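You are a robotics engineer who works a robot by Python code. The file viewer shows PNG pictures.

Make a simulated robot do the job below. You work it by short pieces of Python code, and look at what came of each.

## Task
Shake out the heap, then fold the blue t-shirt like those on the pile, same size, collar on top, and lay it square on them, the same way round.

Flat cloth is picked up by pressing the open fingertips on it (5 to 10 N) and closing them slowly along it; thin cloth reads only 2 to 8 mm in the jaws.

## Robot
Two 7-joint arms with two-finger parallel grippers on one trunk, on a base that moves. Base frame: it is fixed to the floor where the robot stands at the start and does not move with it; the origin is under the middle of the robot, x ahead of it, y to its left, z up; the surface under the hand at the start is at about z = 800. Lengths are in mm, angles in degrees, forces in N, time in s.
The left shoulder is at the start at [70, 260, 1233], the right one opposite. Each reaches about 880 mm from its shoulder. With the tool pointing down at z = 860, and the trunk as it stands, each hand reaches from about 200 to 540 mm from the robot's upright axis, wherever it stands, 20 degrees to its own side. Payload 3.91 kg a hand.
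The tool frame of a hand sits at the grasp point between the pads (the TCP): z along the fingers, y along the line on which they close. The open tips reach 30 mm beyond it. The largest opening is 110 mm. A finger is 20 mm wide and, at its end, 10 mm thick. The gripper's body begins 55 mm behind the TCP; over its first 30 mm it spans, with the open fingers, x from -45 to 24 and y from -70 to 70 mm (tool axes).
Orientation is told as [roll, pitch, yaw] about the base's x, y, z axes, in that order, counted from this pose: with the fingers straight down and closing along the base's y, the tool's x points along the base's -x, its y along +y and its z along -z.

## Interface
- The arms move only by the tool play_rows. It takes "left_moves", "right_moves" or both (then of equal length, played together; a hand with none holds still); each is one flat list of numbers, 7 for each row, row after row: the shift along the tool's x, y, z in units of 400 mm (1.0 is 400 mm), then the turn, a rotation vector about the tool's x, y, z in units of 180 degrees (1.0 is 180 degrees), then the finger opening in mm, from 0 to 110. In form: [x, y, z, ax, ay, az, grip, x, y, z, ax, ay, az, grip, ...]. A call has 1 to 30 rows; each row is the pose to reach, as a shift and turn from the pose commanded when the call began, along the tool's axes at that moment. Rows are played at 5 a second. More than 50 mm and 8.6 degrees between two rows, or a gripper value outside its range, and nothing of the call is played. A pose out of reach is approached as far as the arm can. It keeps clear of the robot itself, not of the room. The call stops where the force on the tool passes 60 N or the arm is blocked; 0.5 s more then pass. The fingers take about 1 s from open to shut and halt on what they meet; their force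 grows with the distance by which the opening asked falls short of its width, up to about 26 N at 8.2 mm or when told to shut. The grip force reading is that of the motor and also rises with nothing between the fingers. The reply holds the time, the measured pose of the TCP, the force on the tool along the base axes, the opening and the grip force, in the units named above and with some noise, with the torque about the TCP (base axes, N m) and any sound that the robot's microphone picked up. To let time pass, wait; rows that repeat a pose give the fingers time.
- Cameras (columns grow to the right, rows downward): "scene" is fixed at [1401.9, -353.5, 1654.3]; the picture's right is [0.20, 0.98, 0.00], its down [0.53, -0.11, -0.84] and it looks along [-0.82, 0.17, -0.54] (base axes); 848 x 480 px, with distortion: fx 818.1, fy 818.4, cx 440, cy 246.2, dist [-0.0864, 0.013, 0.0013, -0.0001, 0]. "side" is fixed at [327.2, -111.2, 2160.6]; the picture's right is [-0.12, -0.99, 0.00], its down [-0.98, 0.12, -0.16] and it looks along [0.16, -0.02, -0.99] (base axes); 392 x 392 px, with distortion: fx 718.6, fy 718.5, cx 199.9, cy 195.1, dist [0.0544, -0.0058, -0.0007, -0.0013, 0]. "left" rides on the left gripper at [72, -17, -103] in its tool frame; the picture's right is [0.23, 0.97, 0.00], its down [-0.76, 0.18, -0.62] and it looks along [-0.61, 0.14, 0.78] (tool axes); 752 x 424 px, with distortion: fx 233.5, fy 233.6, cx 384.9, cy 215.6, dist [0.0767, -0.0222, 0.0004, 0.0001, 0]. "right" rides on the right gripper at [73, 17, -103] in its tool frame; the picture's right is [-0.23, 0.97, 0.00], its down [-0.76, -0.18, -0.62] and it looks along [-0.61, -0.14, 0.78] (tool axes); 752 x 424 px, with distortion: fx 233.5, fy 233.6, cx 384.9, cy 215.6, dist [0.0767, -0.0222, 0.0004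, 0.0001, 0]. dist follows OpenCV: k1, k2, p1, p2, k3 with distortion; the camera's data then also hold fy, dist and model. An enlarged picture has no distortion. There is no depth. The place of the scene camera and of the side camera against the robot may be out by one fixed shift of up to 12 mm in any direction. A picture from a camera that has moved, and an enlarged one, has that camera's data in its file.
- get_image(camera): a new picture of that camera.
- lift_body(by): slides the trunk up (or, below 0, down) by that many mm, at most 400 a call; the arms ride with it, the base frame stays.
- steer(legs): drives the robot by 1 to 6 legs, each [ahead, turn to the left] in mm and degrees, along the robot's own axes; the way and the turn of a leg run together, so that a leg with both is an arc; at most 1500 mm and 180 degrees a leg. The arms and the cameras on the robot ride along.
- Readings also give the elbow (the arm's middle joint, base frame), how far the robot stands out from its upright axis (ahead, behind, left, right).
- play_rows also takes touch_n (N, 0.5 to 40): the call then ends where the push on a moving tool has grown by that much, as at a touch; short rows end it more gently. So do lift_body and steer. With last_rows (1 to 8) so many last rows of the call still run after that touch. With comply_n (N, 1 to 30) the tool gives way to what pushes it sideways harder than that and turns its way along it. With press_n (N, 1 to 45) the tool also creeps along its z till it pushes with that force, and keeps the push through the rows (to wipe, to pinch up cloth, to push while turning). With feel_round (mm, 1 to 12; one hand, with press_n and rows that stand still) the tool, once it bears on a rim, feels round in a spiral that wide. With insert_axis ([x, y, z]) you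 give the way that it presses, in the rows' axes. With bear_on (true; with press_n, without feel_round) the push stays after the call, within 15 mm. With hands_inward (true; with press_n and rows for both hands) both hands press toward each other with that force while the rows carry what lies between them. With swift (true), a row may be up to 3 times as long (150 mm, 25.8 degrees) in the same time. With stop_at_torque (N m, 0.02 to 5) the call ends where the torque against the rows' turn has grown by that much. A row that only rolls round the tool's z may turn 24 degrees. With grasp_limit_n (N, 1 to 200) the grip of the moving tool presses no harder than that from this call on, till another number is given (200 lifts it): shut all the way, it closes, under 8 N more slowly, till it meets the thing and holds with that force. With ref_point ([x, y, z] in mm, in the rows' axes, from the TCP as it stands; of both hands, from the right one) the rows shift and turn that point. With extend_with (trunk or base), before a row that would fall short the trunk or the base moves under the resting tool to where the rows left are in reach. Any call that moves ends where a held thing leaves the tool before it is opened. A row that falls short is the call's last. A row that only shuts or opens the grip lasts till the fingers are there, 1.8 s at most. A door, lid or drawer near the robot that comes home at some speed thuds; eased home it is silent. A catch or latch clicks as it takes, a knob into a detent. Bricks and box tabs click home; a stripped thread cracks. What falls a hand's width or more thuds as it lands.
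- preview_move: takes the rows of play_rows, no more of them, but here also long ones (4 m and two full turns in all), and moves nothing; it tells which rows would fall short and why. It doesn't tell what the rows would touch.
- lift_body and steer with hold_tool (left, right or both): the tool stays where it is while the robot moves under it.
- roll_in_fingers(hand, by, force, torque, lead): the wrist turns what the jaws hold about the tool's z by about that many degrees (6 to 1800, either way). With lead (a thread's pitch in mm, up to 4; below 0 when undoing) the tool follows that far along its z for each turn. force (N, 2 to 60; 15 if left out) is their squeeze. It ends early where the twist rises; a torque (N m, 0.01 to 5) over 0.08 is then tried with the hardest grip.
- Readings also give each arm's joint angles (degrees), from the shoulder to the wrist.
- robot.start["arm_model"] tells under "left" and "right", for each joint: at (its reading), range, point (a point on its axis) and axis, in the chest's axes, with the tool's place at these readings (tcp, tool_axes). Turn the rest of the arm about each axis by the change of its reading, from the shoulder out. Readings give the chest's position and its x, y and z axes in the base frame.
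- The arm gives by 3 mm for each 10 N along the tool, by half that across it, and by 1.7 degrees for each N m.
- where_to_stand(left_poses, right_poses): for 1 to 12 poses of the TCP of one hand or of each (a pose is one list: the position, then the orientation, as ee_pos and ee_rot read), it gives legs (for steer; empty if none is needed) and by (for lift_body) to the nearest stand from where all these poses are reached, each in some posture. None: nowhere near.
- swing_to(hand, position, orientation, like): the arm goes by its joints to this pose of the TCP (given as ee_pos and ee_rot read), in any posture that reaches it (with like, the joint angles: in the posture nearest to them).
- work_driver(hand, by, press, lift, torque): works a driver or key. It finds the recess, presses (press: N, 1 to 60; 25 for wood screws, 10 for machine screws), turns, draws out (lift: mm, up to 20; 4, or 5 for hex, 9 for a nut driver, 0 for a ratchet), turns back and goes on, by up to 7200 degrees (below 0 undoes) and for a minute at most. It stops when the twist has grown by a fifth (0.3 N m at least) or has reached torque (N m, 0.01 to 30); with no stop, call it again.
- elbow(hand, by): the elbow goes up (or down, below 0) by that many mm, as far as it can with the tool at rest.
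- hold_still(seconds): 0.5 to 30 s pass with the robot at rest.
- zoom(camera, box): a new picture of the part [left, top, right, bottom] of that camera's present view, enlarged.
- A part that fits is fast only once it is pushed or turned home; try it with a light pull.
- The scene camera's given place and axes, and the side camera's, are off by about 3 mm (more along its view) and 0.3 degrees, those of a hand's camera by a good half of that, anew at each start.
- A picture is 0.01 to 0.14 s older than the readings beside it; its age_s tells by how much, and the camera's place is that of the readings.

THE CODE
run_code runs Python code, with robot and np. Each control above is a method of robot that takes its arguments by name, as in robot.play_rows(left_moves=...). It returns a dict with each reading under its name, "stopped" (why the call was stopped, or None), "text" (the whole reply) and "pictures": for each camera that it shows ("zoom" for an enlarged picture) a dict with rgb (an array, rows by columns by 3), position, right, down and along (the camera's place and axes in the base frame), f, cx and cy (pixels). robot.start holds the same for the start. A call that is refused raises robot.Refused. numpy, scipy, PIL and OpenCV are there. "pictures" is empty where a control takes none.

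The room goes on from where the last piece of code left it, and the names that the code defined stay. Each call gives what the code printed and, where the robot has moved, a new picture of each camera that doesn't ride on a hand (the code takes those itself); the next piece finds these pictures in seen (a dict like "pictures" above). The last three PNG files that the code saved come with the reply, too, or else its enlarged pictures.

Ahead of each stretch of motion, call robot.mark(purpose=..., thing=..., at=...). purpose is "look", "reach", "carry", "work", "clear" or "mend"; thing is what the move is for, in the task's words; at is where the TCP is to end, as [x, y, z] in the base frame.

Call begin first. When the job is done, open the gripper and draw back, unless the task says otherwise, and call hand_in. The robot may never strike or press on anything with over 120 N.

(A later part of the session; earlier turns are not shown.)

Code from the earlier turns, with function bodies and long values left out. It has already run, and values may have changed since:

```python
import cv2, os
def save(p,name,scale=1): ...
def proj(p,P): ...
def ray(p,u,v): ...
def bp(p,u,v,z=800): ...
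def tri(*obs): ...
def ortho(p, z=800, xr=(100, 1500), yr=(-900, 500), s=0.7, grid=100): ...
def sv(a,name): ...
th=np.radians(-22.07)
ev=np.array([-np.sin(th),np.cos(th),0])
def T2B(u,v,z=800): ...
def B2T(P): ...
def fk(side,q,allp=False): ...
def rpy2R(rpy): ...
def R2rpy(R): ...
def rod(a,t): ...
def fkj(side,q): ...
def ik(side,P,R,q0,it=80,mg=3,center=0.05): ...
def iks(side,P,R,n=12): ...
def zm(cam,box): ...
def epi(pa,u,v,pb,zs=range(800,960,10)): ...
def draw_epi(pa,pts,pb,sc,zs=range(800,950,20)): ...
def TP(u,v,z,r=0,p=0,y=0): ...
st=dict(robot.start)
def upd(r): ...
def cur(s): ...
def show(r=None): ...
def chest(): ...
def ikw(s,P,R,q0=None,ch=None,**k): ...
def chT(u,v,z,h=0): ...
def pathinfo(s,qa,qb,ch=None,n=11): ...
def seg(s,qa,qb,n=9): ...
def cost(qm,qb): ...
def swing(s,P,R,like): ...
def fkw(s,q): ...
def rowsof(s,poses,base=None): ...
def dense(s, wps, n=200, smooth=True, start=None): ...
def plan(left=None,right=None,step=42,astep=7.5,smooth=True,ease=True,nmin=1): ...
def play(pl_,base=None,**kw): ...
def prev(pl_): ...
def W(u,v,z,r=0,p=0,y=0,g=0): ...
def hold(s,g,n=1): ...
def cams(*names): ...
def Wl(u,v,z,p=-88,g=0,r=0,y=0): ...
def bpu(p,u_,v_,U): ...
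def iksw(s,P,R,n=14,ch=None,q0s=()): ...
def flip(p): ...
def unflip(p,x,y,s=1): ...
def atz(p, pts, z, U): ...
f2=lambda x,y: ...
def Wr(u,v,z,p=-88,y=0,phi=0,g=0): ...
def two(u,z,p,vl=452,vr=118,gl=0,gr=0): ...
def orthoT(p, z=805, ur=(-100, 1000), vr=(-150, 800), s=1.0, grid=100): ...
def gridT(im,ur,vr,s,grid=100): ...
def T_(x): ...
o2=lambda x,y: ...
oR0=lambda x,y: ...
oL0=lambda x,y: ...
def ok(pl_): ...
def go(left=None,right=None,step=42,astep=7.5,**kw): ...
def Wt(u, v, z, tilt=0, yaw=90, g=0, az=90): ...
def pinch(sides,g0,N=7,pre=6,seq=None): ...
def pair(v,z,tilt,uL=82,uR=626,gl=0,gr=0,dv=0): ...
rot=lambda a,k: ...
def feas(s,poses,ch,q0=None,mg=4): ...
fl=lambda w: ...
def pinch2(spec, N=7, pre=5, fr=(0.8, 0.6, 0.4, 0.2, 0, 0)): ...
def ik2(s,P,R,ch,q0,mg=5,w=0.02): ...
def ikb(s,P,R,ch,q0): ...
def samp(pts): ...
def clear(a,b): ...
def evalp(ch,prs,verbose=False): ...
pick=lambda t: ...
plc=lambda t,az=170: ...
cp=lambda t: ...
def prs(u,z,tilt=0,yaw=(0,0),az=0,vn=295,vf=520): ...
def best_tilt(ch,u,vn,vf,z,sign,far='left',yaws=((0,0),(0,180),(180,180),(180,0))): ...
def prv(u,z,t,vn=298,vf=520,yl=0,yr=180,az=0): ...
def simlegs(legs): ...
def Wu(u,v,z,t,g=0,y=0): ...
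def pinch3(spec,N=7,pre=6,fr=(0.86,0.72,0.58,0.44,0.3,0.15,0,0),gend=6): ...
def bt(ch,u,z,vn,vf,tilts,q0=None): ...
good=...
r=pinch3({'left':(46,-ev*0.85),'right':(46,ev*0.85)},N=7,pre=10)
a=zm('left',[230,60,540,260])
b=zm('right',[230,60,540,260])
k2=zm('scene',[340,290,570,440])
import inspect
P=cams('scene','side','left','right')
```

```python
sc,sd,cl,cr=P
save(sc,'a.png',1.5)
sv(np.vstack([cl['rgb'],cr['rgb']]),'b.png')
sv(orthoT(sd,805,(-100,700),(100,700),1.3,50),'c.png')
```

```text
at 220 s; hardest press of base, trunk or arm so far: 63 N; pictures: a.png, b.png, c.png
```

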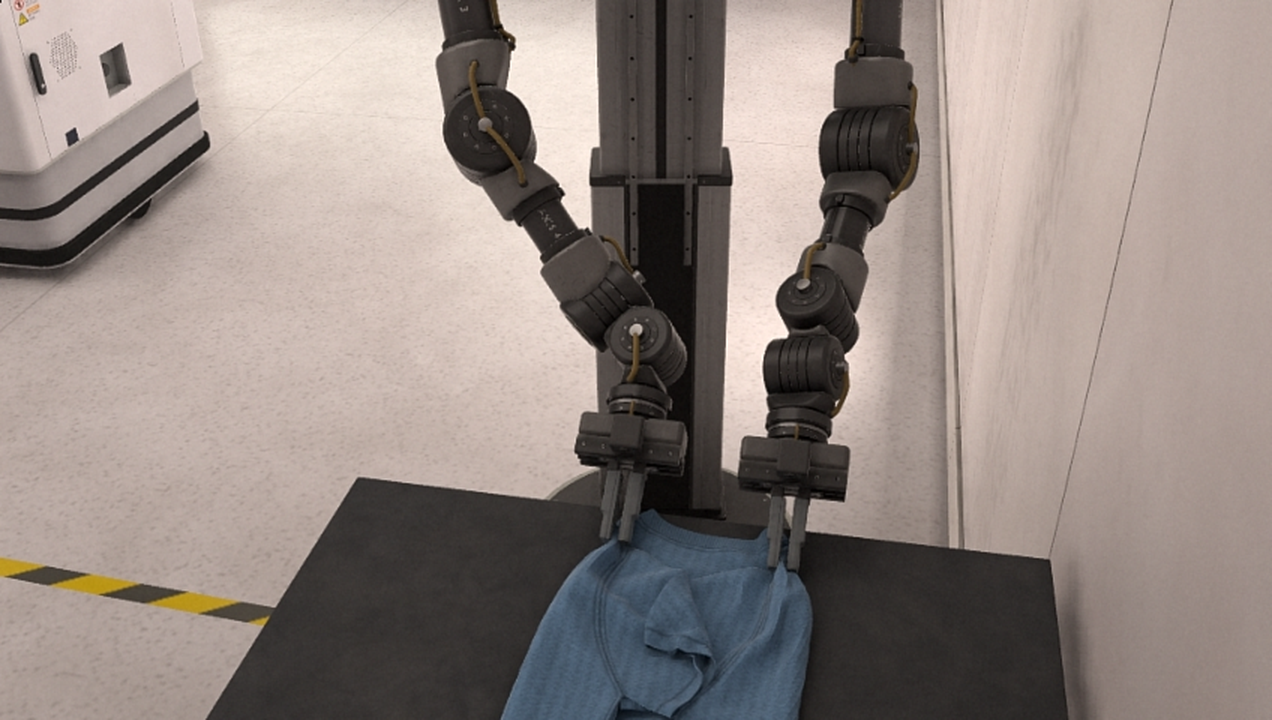

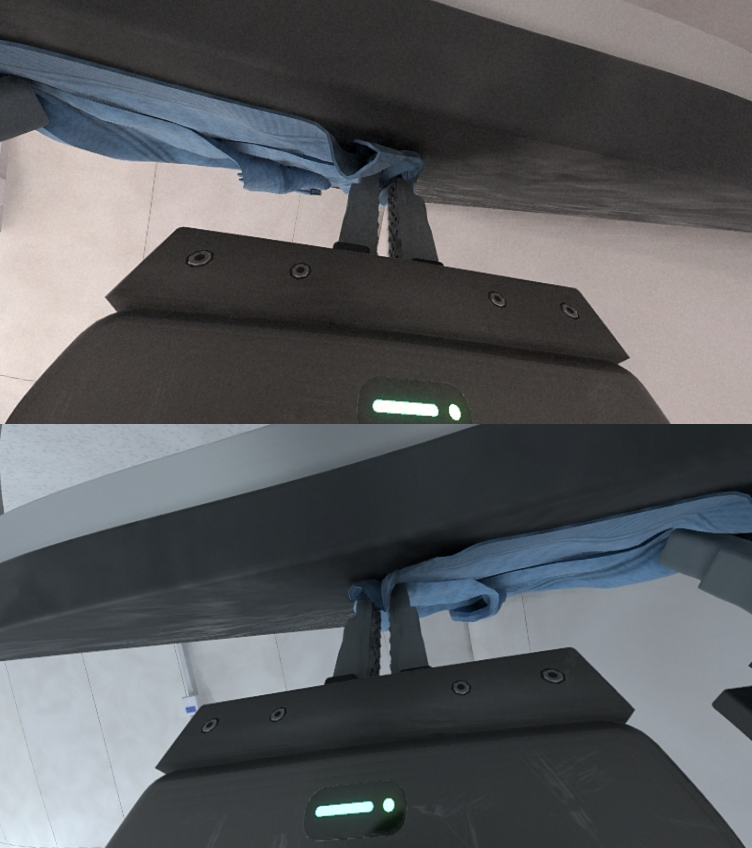

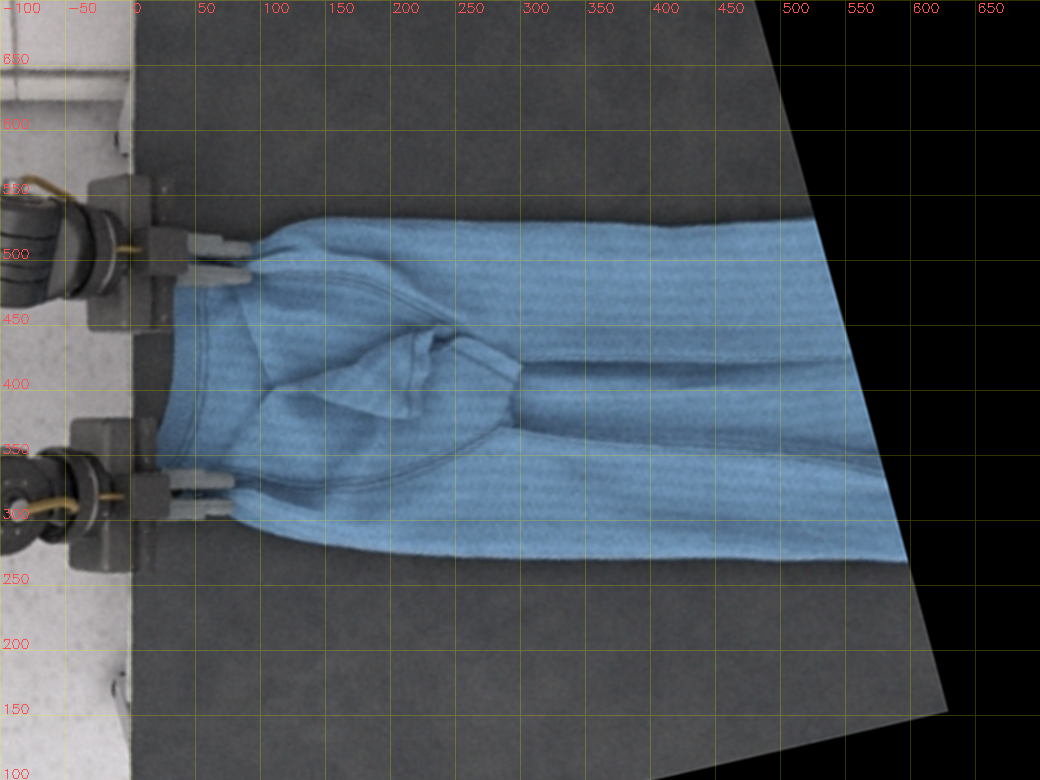

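```python
def tipW(u,v,h,t,g=0,y=0):
    # pose by finger-tip centre: tips at (u,v,800+h)
    return Wu(u-30*np.sin(np.radians(t)),v,800+h+30*np.cos(np.radians(t)),t,g,y)
def ev2(ch,pl,pr,q0=None):
    out=[]
    for s,(P,R,_) in(('left',pl),('right',pr)):
        q,e,pts=ik2(s,P,R,ch,st[s+'_joint angles'])
        sh,el,wr=pts[0],pts[1],pts[3]
        n=(wr-sh)/np.linalg.norm(wr-sh);c=sh+n*((el-sh)@n);rad=np.linalg.norm(el-c)
        print(' ',s,'err',round(e,1),q.round(),'elbow',B2T(el).round(),'max v',round(B2T(c)[1]+rad*np.sqrt(1-(n@ev)**2)),'D',round(np.linalg.norm(wr-sh)))
print('lift');ch=chest()
for t in(0,10,20):
    print(t);ev2(ch,tipW(75,493,200,t),tipW(70,316,200,t))
for bu,bv,hd in((-265,295,7),(-265,280,4),(-265,300,10)):
  ch=chT(bu,bv,1425,hd);print('base',bu,bv,hd)
  for u,t in((230,-30),(250,-25),(270,-20),(250,-20)):
    print(u,t);ev2(ch,tipW(u,493,30,t),tipW(u,316,30,t))
simlegs([[-310,6.8],[310,-6.8],[310,-4]])
```

```text
lift
0
  left err 0.0 [ 52. -10.  -8.  46.   1. -99.   1.] elbow [-236.  504. 1204.] max v 608 D 658
  right err 0.0 [ 61. -11.  -8.  28. -68. -88.  93.] elbow [-138.  144. 1256.] max v 240 D 640
10
  left err 0.0 [ 44.  -9. -10.  62.   1. -96.   1.] elbow [-269.  505. 1159.] max v 652 D 623
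  right err 1.9 [  41.  -11.  -26.   67.   13. -100.   25.] elbow [-215.  138. 1148.] max v 319 D 609
20
  left err 0.0 [ 37.  -7. -12.  73.   0. -91.   3.] elbow [-301.  508. 1127.] max v 680 D 591
  right err 0.0 [ 37.  -7. -31.  75.   1. -96.  41.] elbow [-225.  111. 1127.] max v 337 D 584
base -265 295 7
230 -30
  left err 6.8 [ 49. -11.  -6.  10.   0. -89.   6.] elbow [  80.  525. 1206.] max v 525 D 691
  right err 24.8 [ 49. -11.  -3.   9. -44. -80.  61.] elbow [ 124.  155. 1203.] max v 211 D 671
250 -25
  left err 4.9 [ 50. -11.  -6.  10.   0. -85.   6.] elbow [  83.  524. 1210.] max v 524 D 691
  right err 21.5 [ 48. -11.  -7.  12. -43. -78.  62.] elbow [ 122.  157. 1201.] max v 214 D 672
270 -20
  left err 3.3 [ 50. -11.  -6.  10.   0. -81.   6.] elbow [  85.  524. 1213.] max v 524 D 691
  right err 18.0 [ 48. -11. -11.  15. -41. -76.  62.] elbow [ 119.  159. 1199.] max v 217 D 673
250 -20
  left err 0.0 [ 40. -10.  -8.  32.  -2. -92.   8.] elbow [  41.  527. 1159.] max v 587 D 679
  right err 11.4 [ 47. -11. -12.  16. -48. -76.  69.] elbow [ 115.  159. 1194.] max v 225 D 667
base -265 280 4
230 -30
  left err 0.0 [ 44.  -7.  -4.  22.  -1. -96.   5.] elbow [  71.  517. 1175.] max v 550 D 688
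  right err 52.5 [ 47. -11. -11.  14. -58. -72.  76.] elbow [ 109.  124. 1196.] max v 196 D 657
250 -25
  left err 0.0 [ 51.  -5.  -6.   7. -24. -83.  26.] elbow [ 102.  533. 1215.] max v 536 D 685
  right err 48.0 [ 47. -11. -16.  17. -57. -70.  77.] elbow [ 107.  126. 1194.] max v 203 D 658
270 -20
  left err 0.0 [ 42.  -6.  -5.  28.  -2. -91.   6.] elbow [  64.  519. 1167.] max v 570 D 682
  right err 43.4 [ 47. -11. -20.  20. -54. -68.  76.] elbow [ 105.  128. 1193.] max v 209 D 660
250 -20
  left err 0.0 [ 35.  -6.  -6.  41.   0. -97.   4.] elbow [  31.  518. 1136.] max v 607 D 666
  right err 36.8 [ 46. -11. -22.  21. -59. -67.  83.] elbow [ 102.  129. 1189.] max v 216 D 654
base -265 300 10
230 -30
  left err 19.0 [ 48. -11.  -7.  13. -19. -88.  22.] elbow [  65.  545. 1202.] max v 547 D 687
  right err 4.5 [ 49. -11.   0.   8. -30. -84.  49.] elbow [ 132.  179. 1204.] max v 219 D 682
250 -25
  left err 17.1 [ 49. -11.  -9.  14. -19. -85.  22.] elbow [  66.  545. 1204.] max v 548 D 687
  right err 1.6 [ 49. -11.  -3.  10. -29. -82.  49.] elbow [ 131.  181. 1204.] max v 219 D 682
270 -20
  left err 15.4 [ 49. -11. -10.  14. -18. -81.  22.] elbow [  68.  544. 1206.] max v 548 D 687
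  right err 0.0 [ 51. -11.  -7.   7. -29. -76.  51.] elbow [ 140.  184. 1217.] max v 222 D 682
250 -20
  left err 3.8 [ 48. -11. -11.  15. -20. -83.  25.] elbow [  64.  543. 1201.] max v 547 D 686
  right err 0.0 [ 39. -11.  -3.  32. -34. -90.  54.] elbow [  88.  173. 1154.] max v 263 D 667
leg end -875 174 17.6
leg end -574 250 10.8
leg end -268 297 6.8
min dist to leg 402.0
at 220 s; hardest press of base, trunk or arm so far: 63 N; pictures: none, as the robot has not moved
```

```python
robot.mark(purpose="work",thing="blue t-shirt: fold the collar half over onto the hem",at=list(T2B(72,404,1030)))
r=go(left=[tipW(83,492,45,48),tipW(80,492,120,30),tipW(78,493,200,10)],right=[tipW(72,316,45,48),tipW(72,316,120,30),tipW(72,316,200,10)],step=36,astep=6)
cl,cr=cams('left','right')
sv(np.vstack([flip(cl),flip(cr)]),'b.png')
```

```text
9 rows: every row is in reach
stopped: None t 222.1
left T [  75.2  493.1 1025.1] rpy [-0.2 -9.1 -0.3] F [-0.3 -0.3 -0.6] w 7.5 gf 5.9 q [ 45.6  -8.5  -5.   57.7 -21.2 -95.1  19.2] el [-258.9  513.4 1169. ]
right T [  68.8  315.3 1026.4] rpy [ 0.2 -9.6  0.5] F [0.6 0.8 0.1] w 7.2 gf 3.6 q [ 41.5 -11.9 -15.2  64.7 -19.1 -99.7  48.3] el [-210.1  140.3 1152. ]
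base [-574.3  249.8] 10.8 chest z 1408.4 out [720.0, 280.0, 320.0, 330.0]
["left joints allow a turn about the tool's z of: [320.0, -230.0]", "right joints allow a turn about the tool's z of: [190.0, -350.0]", 'hardest press of base, trunk or arm so far: 63 N', 'stops so far: 4']
at 222 s; hardest press of base, trunk or arm so far: 63 N; pictures: scene, side, b.png
```

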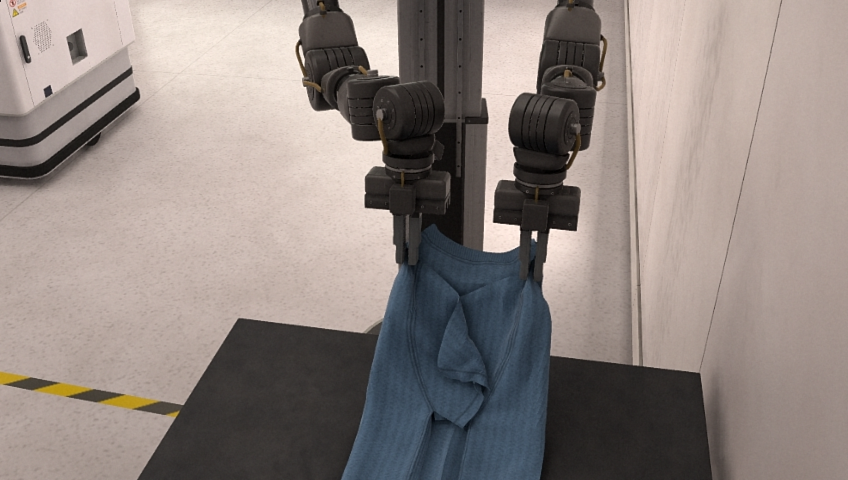

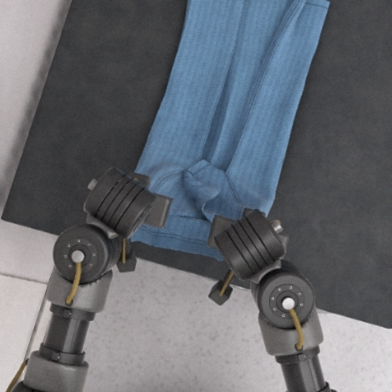

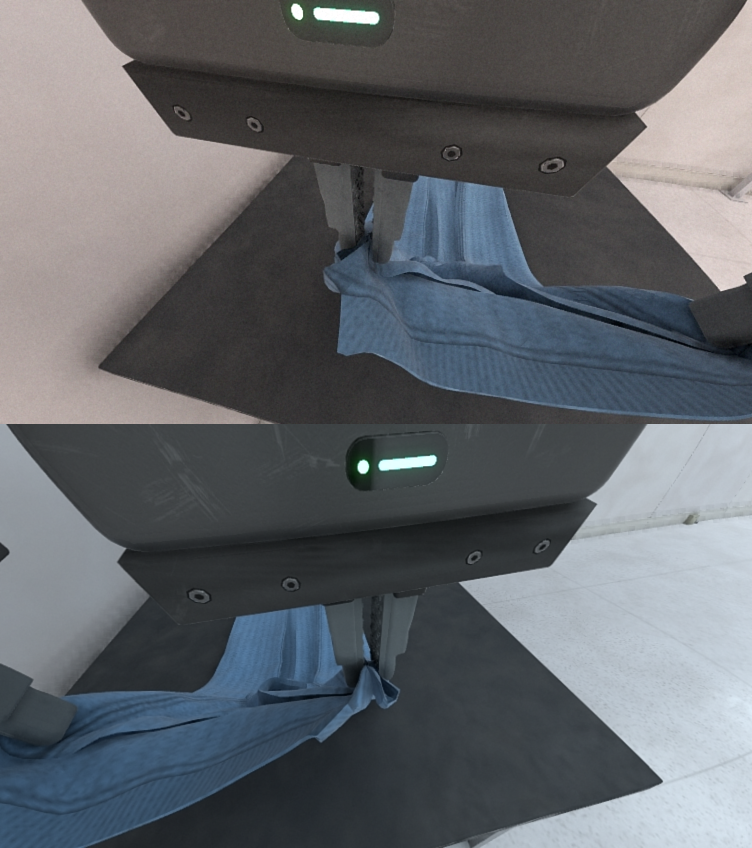

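```python
sd=seen['side']
sv(orthoT(sd,803,(-100,700),(100,700),1.3,50),'c.png')
```

```text
at 222 s; hardest press of base, trunk or arm so far: 63 N; pictures: c.png
```

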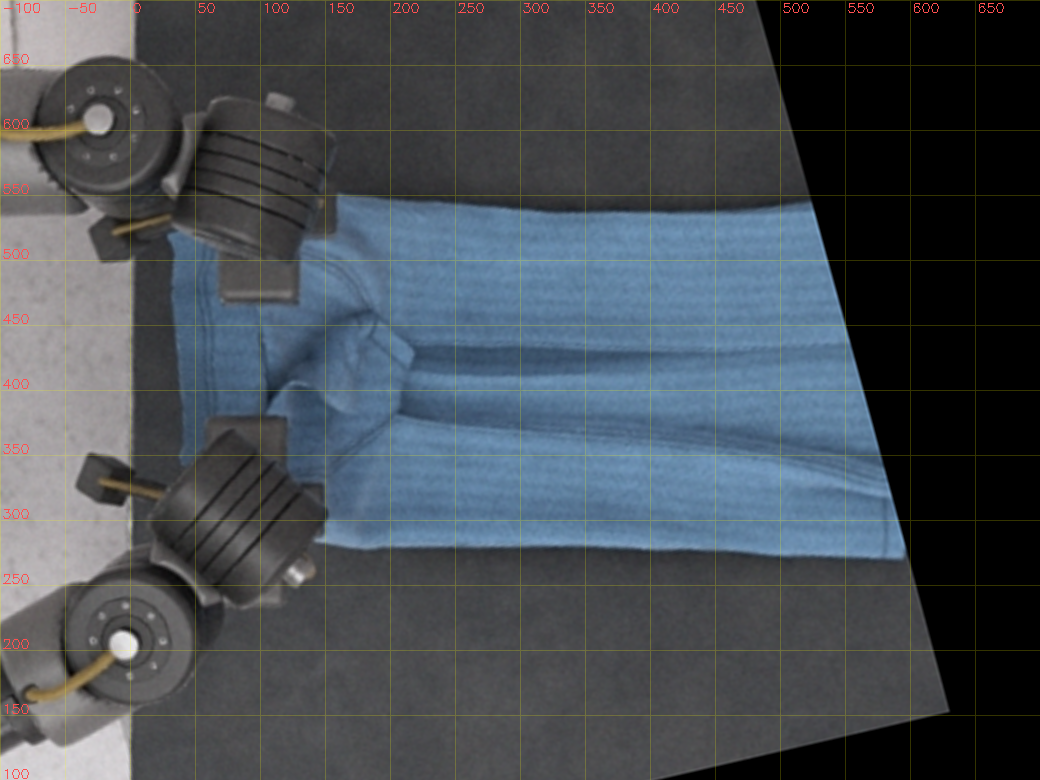

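```python
robot.mark(purpose="work",thing="blue t-shirt: slide the strip nearer so that the hem is in reach",at=list(T2B(-222,404,1026)))
r=upd(robot.steer(legs=[[-293,6.3]]));show(r)
cl,cr,sd=cams('left','right','side')
sv(np.vstack([flip(cl),flip(cr)]),'b.png')
sv(orthoT(sd,803,(-200,600),(100,700),1.3,50),'c.png')
```

```text
stopped: None t 224.7
left T [-240.   489.2 1023.5] rpy [-0.2 -9.1  5.8] F [-0.4 -0.1 -0.5] w 7.5 gf 5.7 q [ 45.6  -8.5  -5.1  57.7 -21.2 -95.   19.2] el [-576.   473.2 1169. ]
right T [-227.4  311.7 1024.6] rpy [ 0.1 -9.6  6.5] F [0.1 0.5 0.3] w 7.2 gf 3.8 q [ 41.5 -11.9 -15.5  64.6 -19.  -99.5  48.5] el [-487.2  107.8 1152. ]
base [-858.7  175.9] 17.1 chest z 1408.3 out [720.0, 280.0, 320.0, 330.0]
['hardest press of base, trunk or arm so far: 63 N', 'stops so far: 4']
at 225 s; hardest press of base, trunk or arm so far: 63 N; pictures: scene, side, b.png, c.png
```

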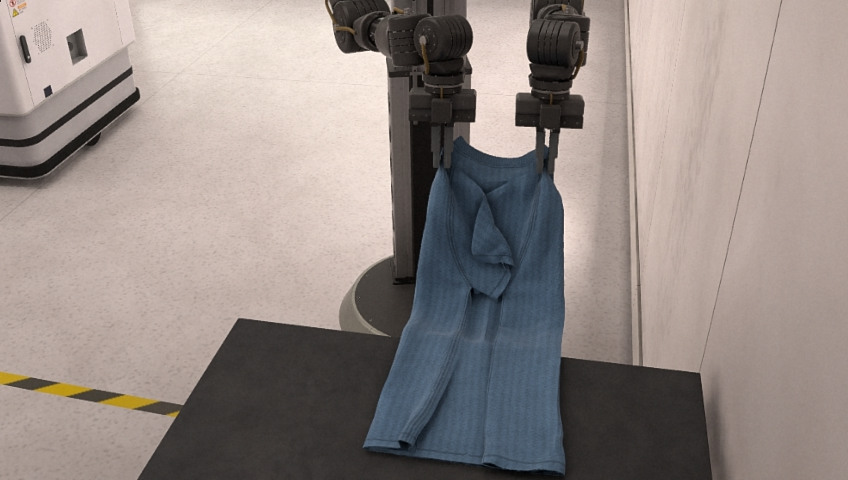

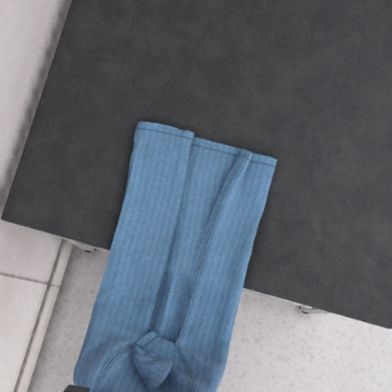

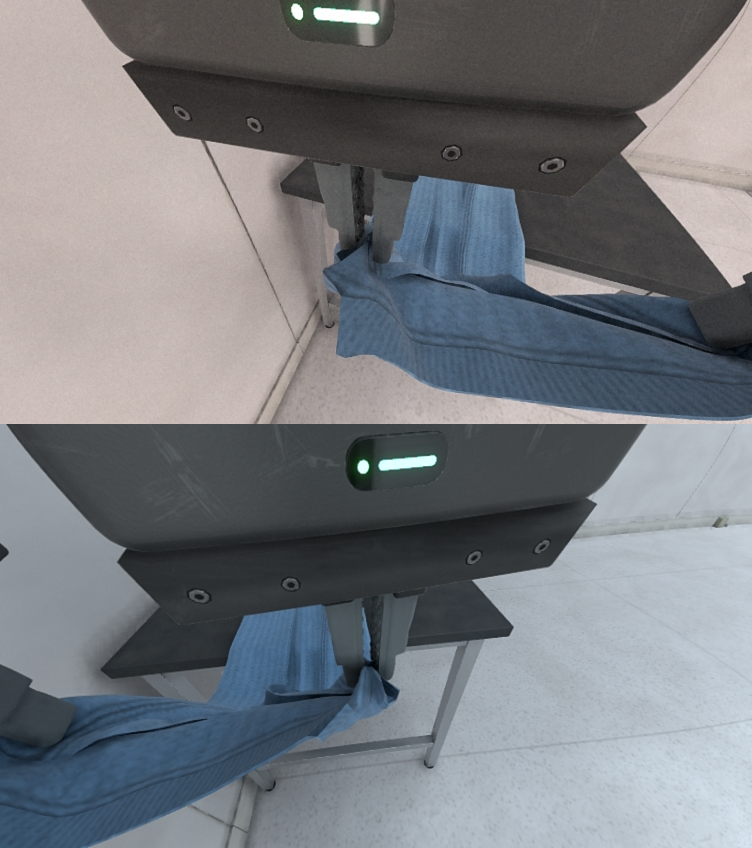

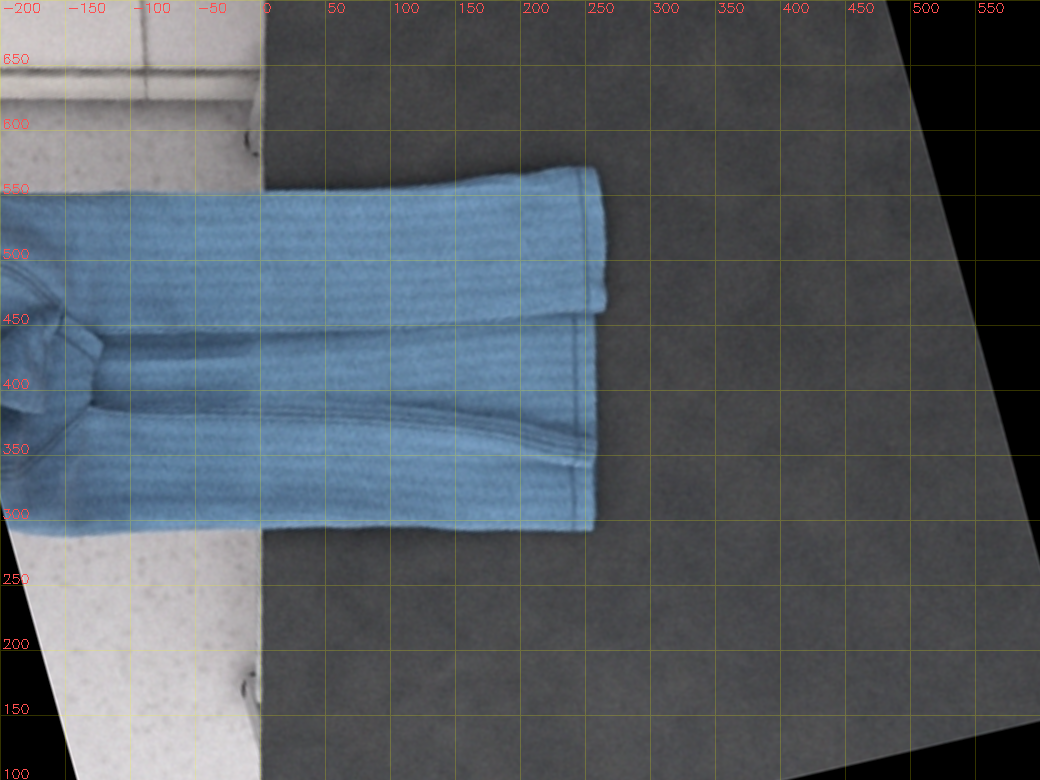

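```python
sc=seen['scene']
def b2(p,px,z=803): 
    return B2T(bp(p,px,z)).round()
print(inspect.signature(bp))
try:
    for px in[(363,447),(565,474),(399,344),(562,360)]: print(px,b2(sc,px))
except Exception as e: print(e)
def legend(legs):
    x,y,h=st['robot x, y, heading'];u,v=B2T([x,y,0])[:2];h=np.radians(h)-th;out=[]
    for d,t in legs:
        for k in range(50):
            h+=np.radians(t)/100;u+=d/50*np.cos(h);v+=d/50*np.sin(h);h+=np.radians(t)/100
        out.append((u,v,np.degrees(h)))
    return out
def carry(P,b0,b1):
    # table point P riding on the base from b0 to b1
    a=np.radians(b1[2]-b0[2]);Rm=np.array([[np.cos(a),-np.sin(a)],[np.sin(a),np.cos(a)]])
    return Rm@(np.array(P[:2])-b0[:2])+b1[:2]
b0=np.array(legend([[0,0]])[0])
legs=[[340,-4.8],[140,-1.8],[105,-1.0]]
E=[np.array(e) for e in legend(legs)];print(np.round(E,1))
print('after S1',carry((-235,489),b0,E[0]),carry((-222,312),b0,E[0]))
for cz in(1408,1370):
    print('chest',cz)
    print('A1');ev2(chT(E[0][0],E[0][1],cz,E[0][2]),tipW(45,512,120,-25),tipW(45,335,120,-25))
    print('A2');ev2(chT(E[1][0],E[1][1],cz,E[1][2]),tipW(110,505,45,-36),tipW(110,328,45,-36))
    print('A3');ev2(chT(E[2][0],E[2][1],cz,E[2][2]),tipW(212,511,22,-36),tipW(212,334,22,-36))
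print('after S2',carry((45,512),E[0],E[1]),carry((45,335),E[0],E[1]))
print('after S3',carry((110,505),E[1],E[2]),carry((110,328),E[1],E[2]))
```

```text
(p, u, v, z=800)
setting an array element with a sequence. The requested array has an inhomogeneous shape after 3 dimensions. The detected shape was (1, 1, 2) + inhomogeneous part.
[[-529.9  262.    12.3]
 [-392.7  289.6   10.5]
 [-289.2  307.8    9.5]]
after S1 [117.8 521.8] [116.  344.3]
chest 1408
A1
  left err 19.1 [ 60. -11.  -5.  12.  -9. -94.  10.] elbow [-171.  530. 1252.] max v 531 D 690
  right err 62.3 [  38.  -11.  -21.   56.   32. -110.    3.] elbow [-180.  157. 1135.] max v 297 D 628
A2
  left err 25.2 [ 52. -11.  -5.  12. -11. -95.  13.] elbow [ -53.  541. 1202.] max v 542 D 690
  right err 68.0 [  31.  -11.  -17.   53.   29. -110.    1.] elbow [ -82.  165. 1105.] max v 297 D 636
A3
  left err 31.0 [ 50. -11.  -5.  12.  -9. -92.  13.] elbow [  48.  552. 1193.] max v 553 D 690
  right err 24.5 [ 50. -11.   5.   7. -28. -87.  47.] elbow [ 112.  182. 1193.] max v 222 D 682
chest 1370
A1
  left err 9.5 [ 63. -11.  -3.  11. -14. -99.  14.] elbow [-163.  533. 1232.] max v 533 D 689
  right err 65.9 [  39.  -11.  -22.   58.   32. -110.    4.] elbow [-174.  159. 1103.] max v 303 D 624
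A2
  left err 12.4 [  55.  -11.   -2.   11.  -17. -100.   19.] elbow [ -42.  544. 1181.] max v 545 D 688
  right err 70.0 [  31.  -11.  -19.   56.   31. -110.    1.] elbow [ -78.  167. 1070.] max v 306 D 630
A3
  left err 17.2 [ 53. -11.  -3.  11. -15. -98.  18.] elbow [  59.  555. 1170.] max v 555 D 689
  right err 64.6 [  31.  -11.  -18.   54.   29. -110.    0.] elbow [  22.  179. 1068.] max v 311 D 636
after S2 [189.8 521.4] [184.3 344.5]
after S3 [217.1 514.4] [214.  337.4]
at 225 s; hardest press of base, trunk or arm so far: 63 N; pictures: none, as the robot has not moved
```

```python
def ikm(s,P,R,ch):
    best=None
    for q0 in([48,-8,-5,25,-10,-88,15],[48,-10,0,15,-35,-84,55],[40,-8,-10,50,-20,-95,40]):
        q,e,pts=ik2(s,P,R,ch,q0,mg=4)
        if best is None or e<best[1]-0.05: best=(q,e,pts)
    return best
def umax(ch,v,h,t,s,lo=-100,hi=350):
    u=hi
    for k in range(14):
        q,e,pts=ikm(s,*tipW(u,v,h,t)[:2],ch)
        if e<1.5: return round(u),round(q[5])
        u-=max(e,6)
    return None
for b,h,ts in(((-530,262,12.3),120,(-10,-20)),((-392,290,10.5),50,(-20,-30)),((-270,308,9.0),22,(-25,-30,-35)),((-270,315,9.0),22,(-30,))):
    for cz in(1408,1370):
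        ch=chT(b[0],b[1],cz,b[2])
        print(b,cz,h,[(t,umax(ch,511,h,t,'left',hi=b[0]+620),umax(ch,334,h,t,'right',hi=b[0]+620)) for t in ts])
for px in[(363,447),(565,474),(399,344),(562,360)]: print(px,B2T(bp(sc,*px,803)).round())
```

```text
(-530, 262, 12.3) 1408 120 [(-10, (77, -88), (90, -87)), (-20, (38, -91), (44, -86))]
(-530, 262, 12.3) 1370 120 [(-10, (90, -83), (90, -77)), (-20, (51, -100), (63, -90))]
(-392, 290, 10.5) 1408 50 [(-20, (145, -89), (155, -82)), (-30, (103, -94), (91, -85))]
(-392, 290, 10.5) 1370 50 [(-20, (169, -89), (176, -82)), (-30, (123, -95), (127, -91))]
(-270, 308, 9.0) 1408 22 [(-25, (235, -87), (232, -82)), (-30, (208, -96), (195, -83)), (-35, (186, -98), (163, -85))]
(-270, 308, 9.0) 1370 22 [(-25, (257, -88), (257, -84)), (-30, (236, -95), (228, -88)), (-35, (215, -99), (198, -92))]
(-270, 315, 9.0) 1408 22 [(-30, (206, -88), (209, -84))]
(-270, 315, 9.0) 1370 22 [(-30, (234, -95), (241, -89))]
(363, 447) [246. 286. 803.]
(565, 474) [245. 566. 803.]
(399, 344) [ 17. 286. 803.]
(562, 360) [ 10. 548. 803.]
at 225 s; hardest press of base, trunk or arm so far: 63 N; pictures: none, as the robot has not moved
```

```python
robot.mark(purpose="work",thing="blue t-shirt: fold the collar half over onto the hem",at=list(T2B(222,421,846)))
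r=upd(robot.steer(legs=[[305,-4.5]]));show(r)
ch=chest()
for u,h,t in((0,180,-22),(10,180,-22),(20,180,-18)):
    print(u,h,t)
    for s,v in(('left',508),('right',331)):
        q,e,pts=ikm(s,*tipW(u,v,h,t)[:2],ch);print('  ',s,round(e,1),q.round(),B2T(pts[1]).round())
cl,cr,sd=cams('left','right','side')
sv(np.vstack([flip(cl),flip(cr)]),'b.png')
sv(orthoT(sd,803,(-200,600),(100,700),1.3,50),'c.png')
```

```text
stopped: None t 227.6
left T [  72.8  515.8 1026.2] rpy [-0.1 -9.2  1.3] F [-0.7 -0.4 -0.6] w 7.5 gf 5.7 q [ 45.6  -8.5  -5.1  57.7 -21.2 -95.   19.2] el [-260.   526.9 1169. ]
right T [  71.3  338.3 1027.1] rpy [ 0.1 -9.7  2. ] F [0.3 0.4 0.6] w 7.2 gf 3.7 q [ 41.5 -11.9 -15.5  64.6 -19.  -99.5  48.5] el [-200.4  156.2 1152. ]
base [-570.8  251.1] 12.6 chest z 1408.4 out [720.0, 280.0, 320.0, 330.0]
['hardest press of base, trunk or arm so far: 63 N', 'stops so far: 4']
0 180 -22
   left 0.0 [  55.  -11.   -8.   33.    3. -111.   -1.] [-226.  513. 1221.]
   right 0.0 [ 65. -12.   8.   6. -60. -94.  83.] [-118.  162. 1283.]
10 180 -22
   left 0.0 [  60.  -12.   -7.   23.    1. -105.    1.] [-212.  514. 1250.]
   right 0.4 [ 66. -12.   7.   6. -53. -94.  76.] [-117.  162. 1285.]
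20 180 -18
   left 0.0 [  57.  -12.   -7.   30.    1. -106.   -0.] [-220.  514. 1233.]
   right 0.0 [ 67. -12.   2.   6. -58. -89.  81.] [-116.  163. 1290.]
at 228 s; hardest press of base, trunk or arm so far: 63 N; pictures: scene, side, b.png, c.png
```

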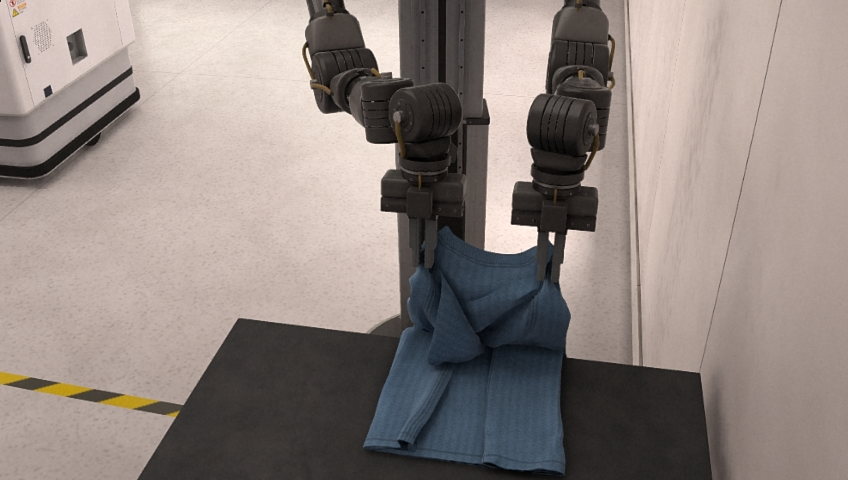

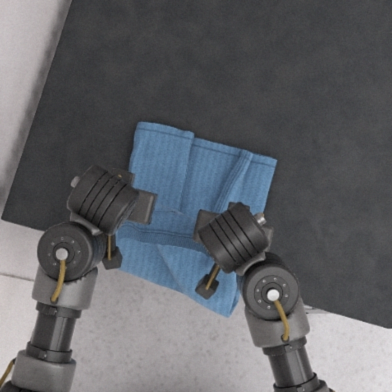

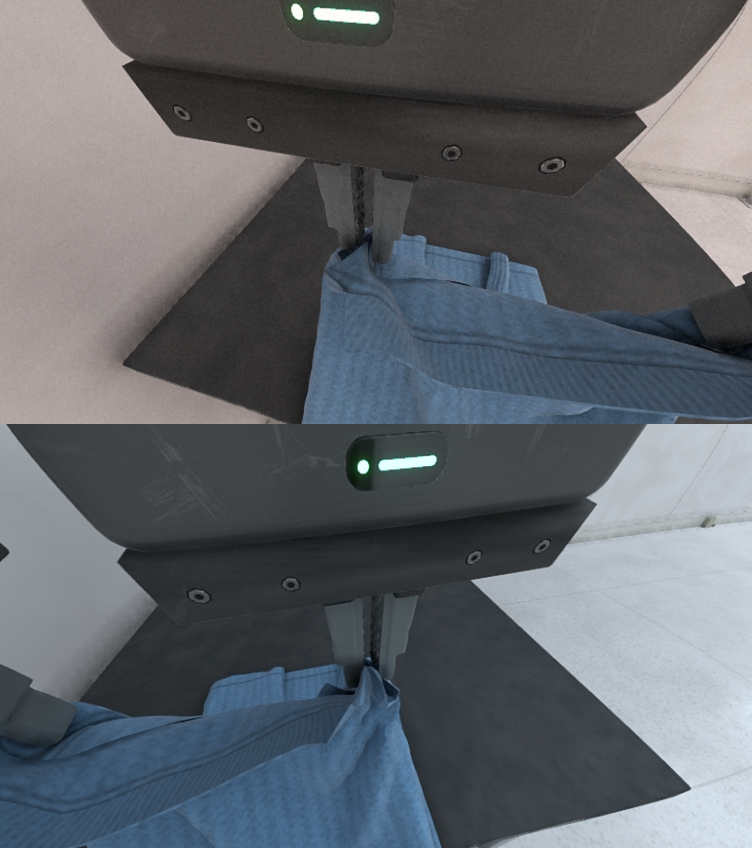

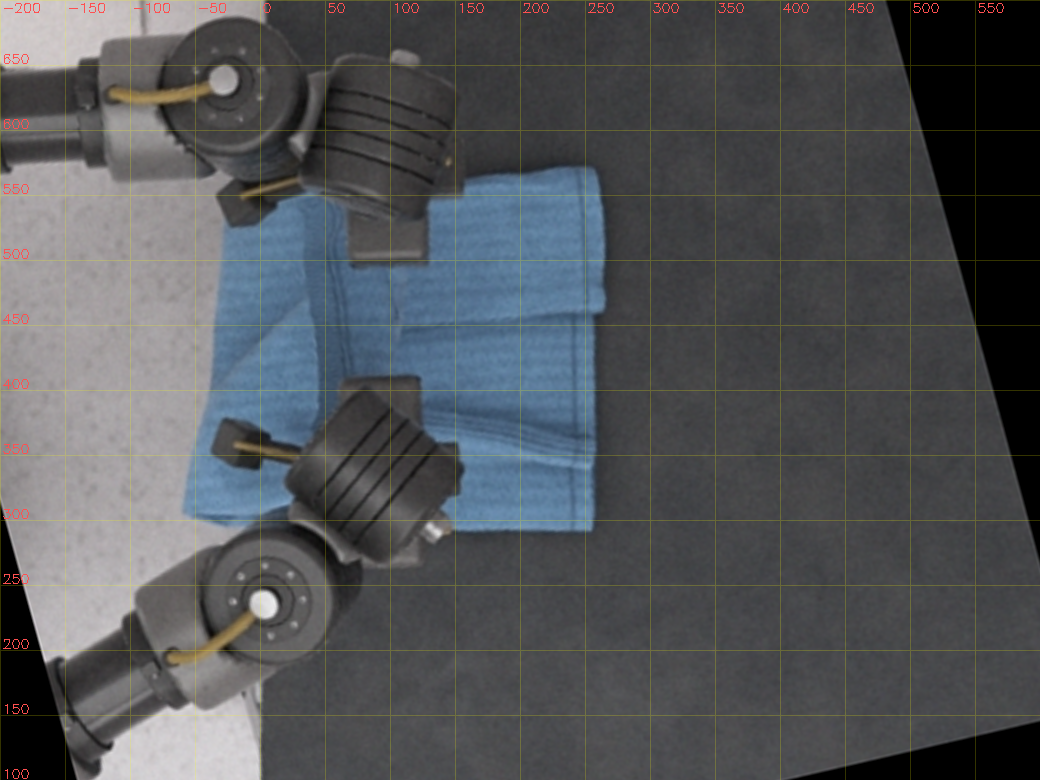

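```python
z1=robot.zoom(camera='scene',box=[340,210,620,480])['pictures']['zoom']
save(z1,'a.png',1.0)
sv(cv2.resize(np.ascontiguousarray(flip(cr)[200:,100:600]),None,fx=2.2,fy=2.2,interpolation=cv2.INTER_CUBIC),'b.png')
print(z1['rgb'].shape)
```

```text
(482, 848, 3)
at 228 s; hardest press of base, trunk or arm so far: 63 N; pictures: a.png, b.png
```

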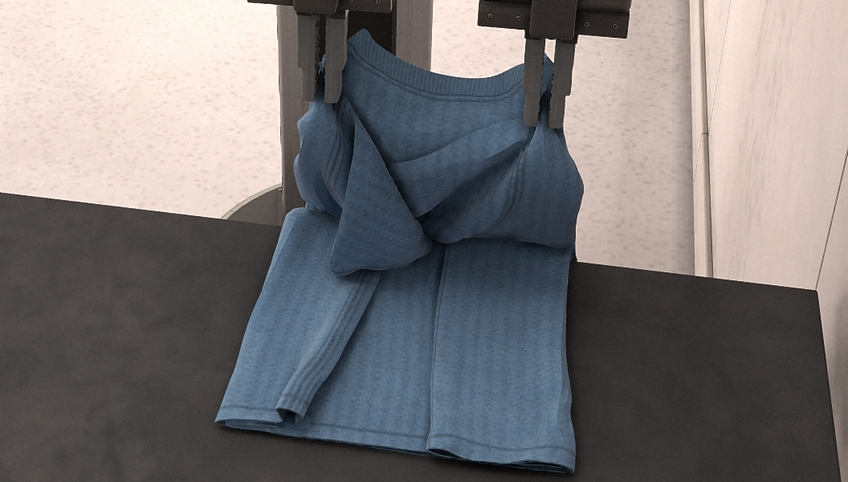

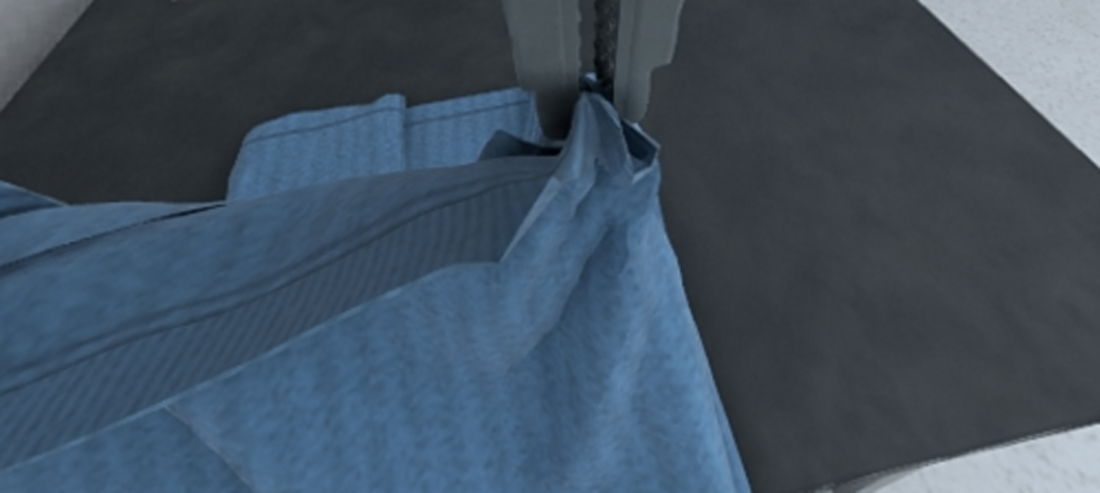

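```python
r=go(left=[tipW(110,516,150,14),tipW(138,517,98,20)],right=[tipW(110,339,150,14),tipW(138,339,98,20)],step=26,astep=5)
cl,cr,sd=cams('left','right','side')
sv(np.vstack([flip(cl),flip(cr)]),'b.png')
sv(orthoT(sd,803,(-200,600),(100,700),1.3,50),'c.png')
z1=robot.zoom(camera='scene',box=[340,240,620,480])['pictures']['zoom'];save(z1,'a.png',1.0)
```

```text
6 rows: every row is in reach
stopped: None t 230.3
left T [128.3 517.  925.2] rpy [ -0.1 -19.8   0.3] F [-1.4 -0.1 -0.4] w 7.5 gf 5.2 q [ 57.   -9.1 -13.7  14.5  -8.6 -51.6  11.7] el [-219.2  527.3 1231. ]
right T [128.7 339.7 925. ] rpy [  0.2 -19.9  -0.1] F [0.2 0.6 0.9] w 7.2 gf 3.6 q [ 48.   -9.4 -30.8  35.   -8.6 -66.   50.9] el [-173.2  153.1 1180. ]
base [-571.   251.1] 12.6 chest z 1408.4 out [760.0, 280.0, 320.0, 330.0]
["left joints allow a turn about the tool's z of: [190.0, -190.0]", "right joints allow a turn about the tool's z of: [80.0, -260.0]", 'hardest press of base, trunk or arm so far: 63 N', 'stops so far: 4']
at 230 s; hardest press of base, trunk or arm so far: 63 N; pictures: scene, side, b.png, c.png, a.png
```

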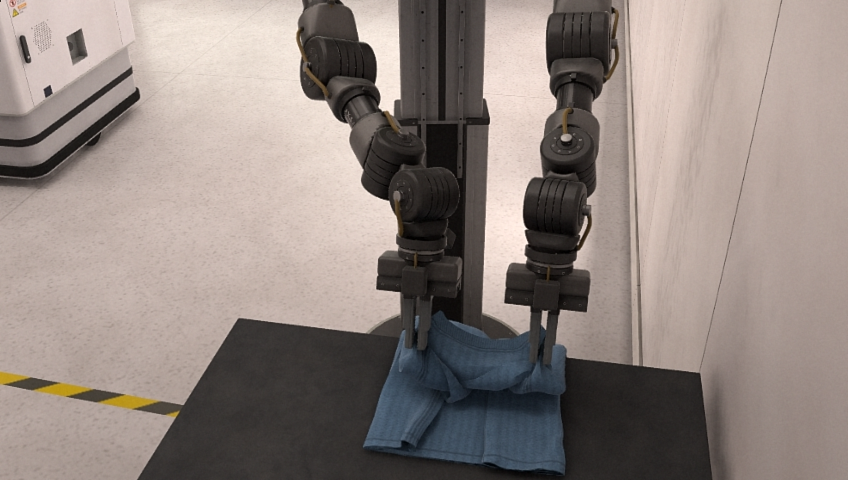

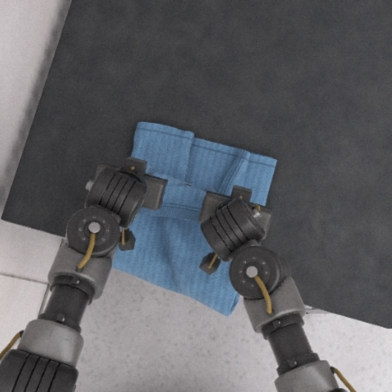

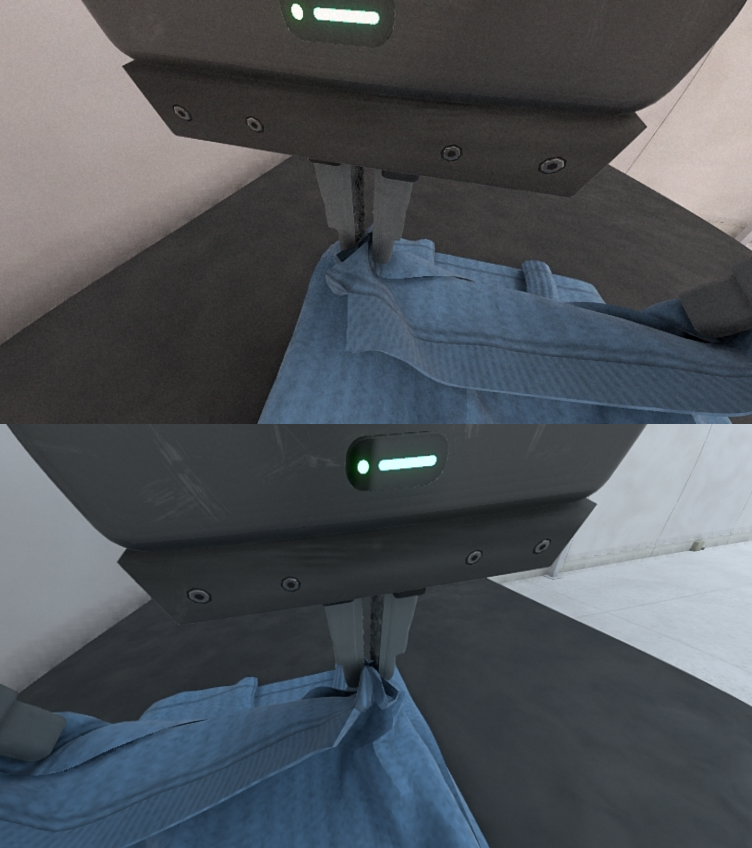

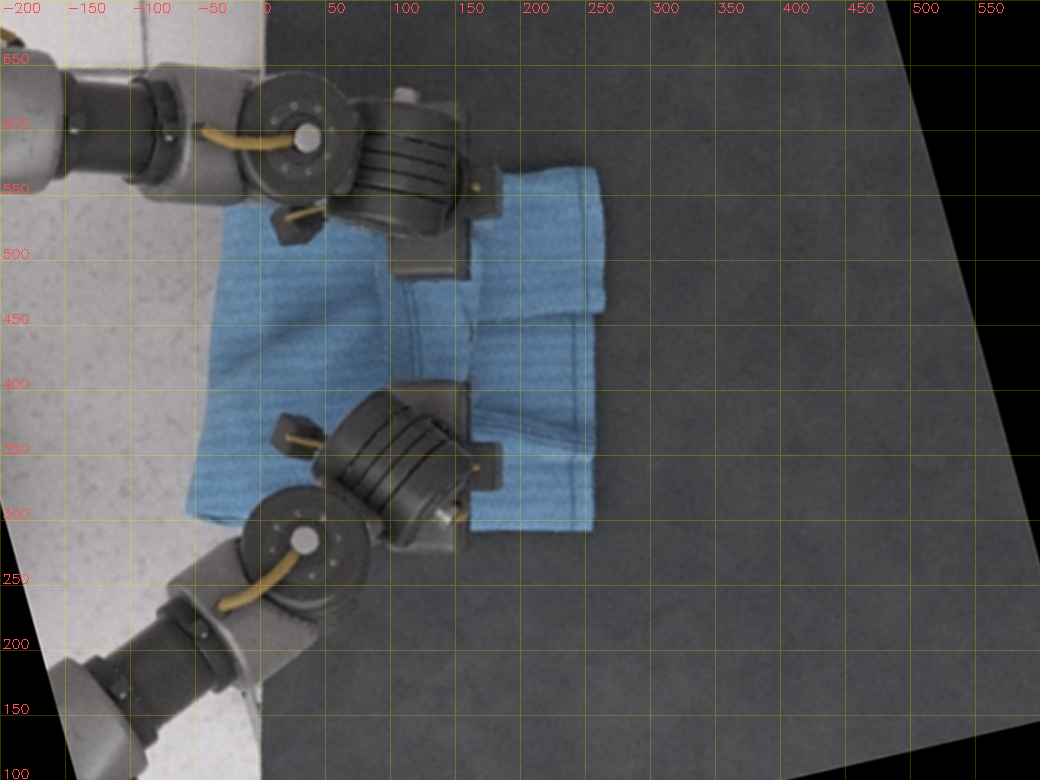

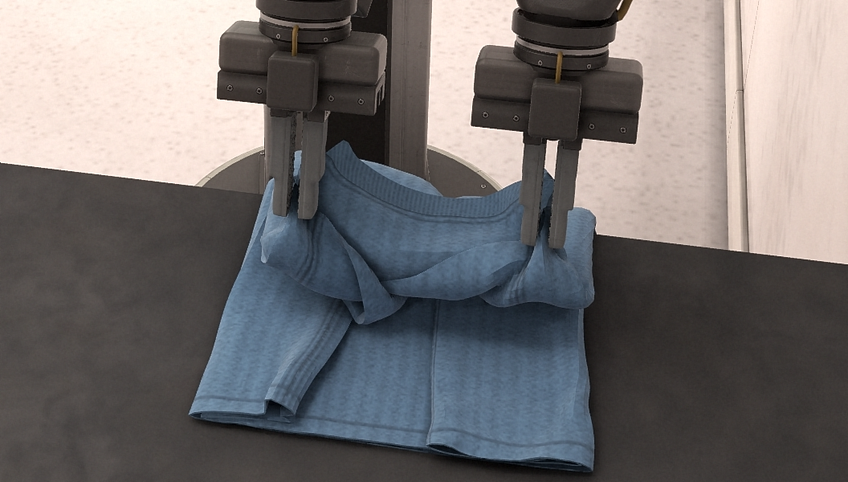

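```python
r=upd(robot.steer(legs=[[110,-0.6]],hold_tool='both'));show(r)
if not r['stopped'] and B2T(st['left_elbow'])[1]<600:
    r=upd(robot.steer(legs=[[80,-0.6]],hold_tool='both'));show(r)
```

```text
stopped: None t 233.5
left T [128.2 514.6 925.4] rpy [ -0.1 -19.8  -0. ] F [-1.3  0.  -0.5] w 7.5 gf 5.4 q [ 27.9  -3.  -15.7  71.5 -17.6 -78.8  22.1] el [-241.4  558.2 1089. ]
right T [127.6 338.  925. ] rpy [ -0.2 -20.1  -0.1] F [-0.1  0.3  0.6] w 7.2 gf 3.6 q [ 29.1  -2.  -36.7  73.7  -7.7 -85.   55.3] el [-145.   107.4 1091. ]
base [-460.8  278.2] 11.9 chest z 1408.4 out [650.0, 280.0, 320.0, 330.0]
['hardest press of base, trunk or arm so far: 63 N', 'stops so far: 4']
stopped: None t 236.0
left T [126.3 513.9 925.6] rpy [ -0.1 -19.8  -0.1] F [-1.1 -0.2 -0.1] w 7.5 gf 5.0 q [ 15.2  -1.4 -16.3  91.  -18.3 -86.   23.7] el [-237.6  567.3 1051. ]
right T [125.4 337.4 925.6] rpy [ -0.1 -20.1  -0.3] F [0.3 0.5 0.4] w 7.2 gf 3.5 q [ 20.9   2.7 -43.6  90.4  -5.3 -92.1  59.5] el [-112.7   83.8 1062. ]
base [-389.4  292.1] 11.3 chest z 1408.4 out [570.0, 280.0, 320.0, 330.0]
['hardest press of base, trunk or arm so far: 63 N', 'stops so far: 4']
at 236 s; hardest press of base, trunk or arm so far: 63 N; pictures: scene, side
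```

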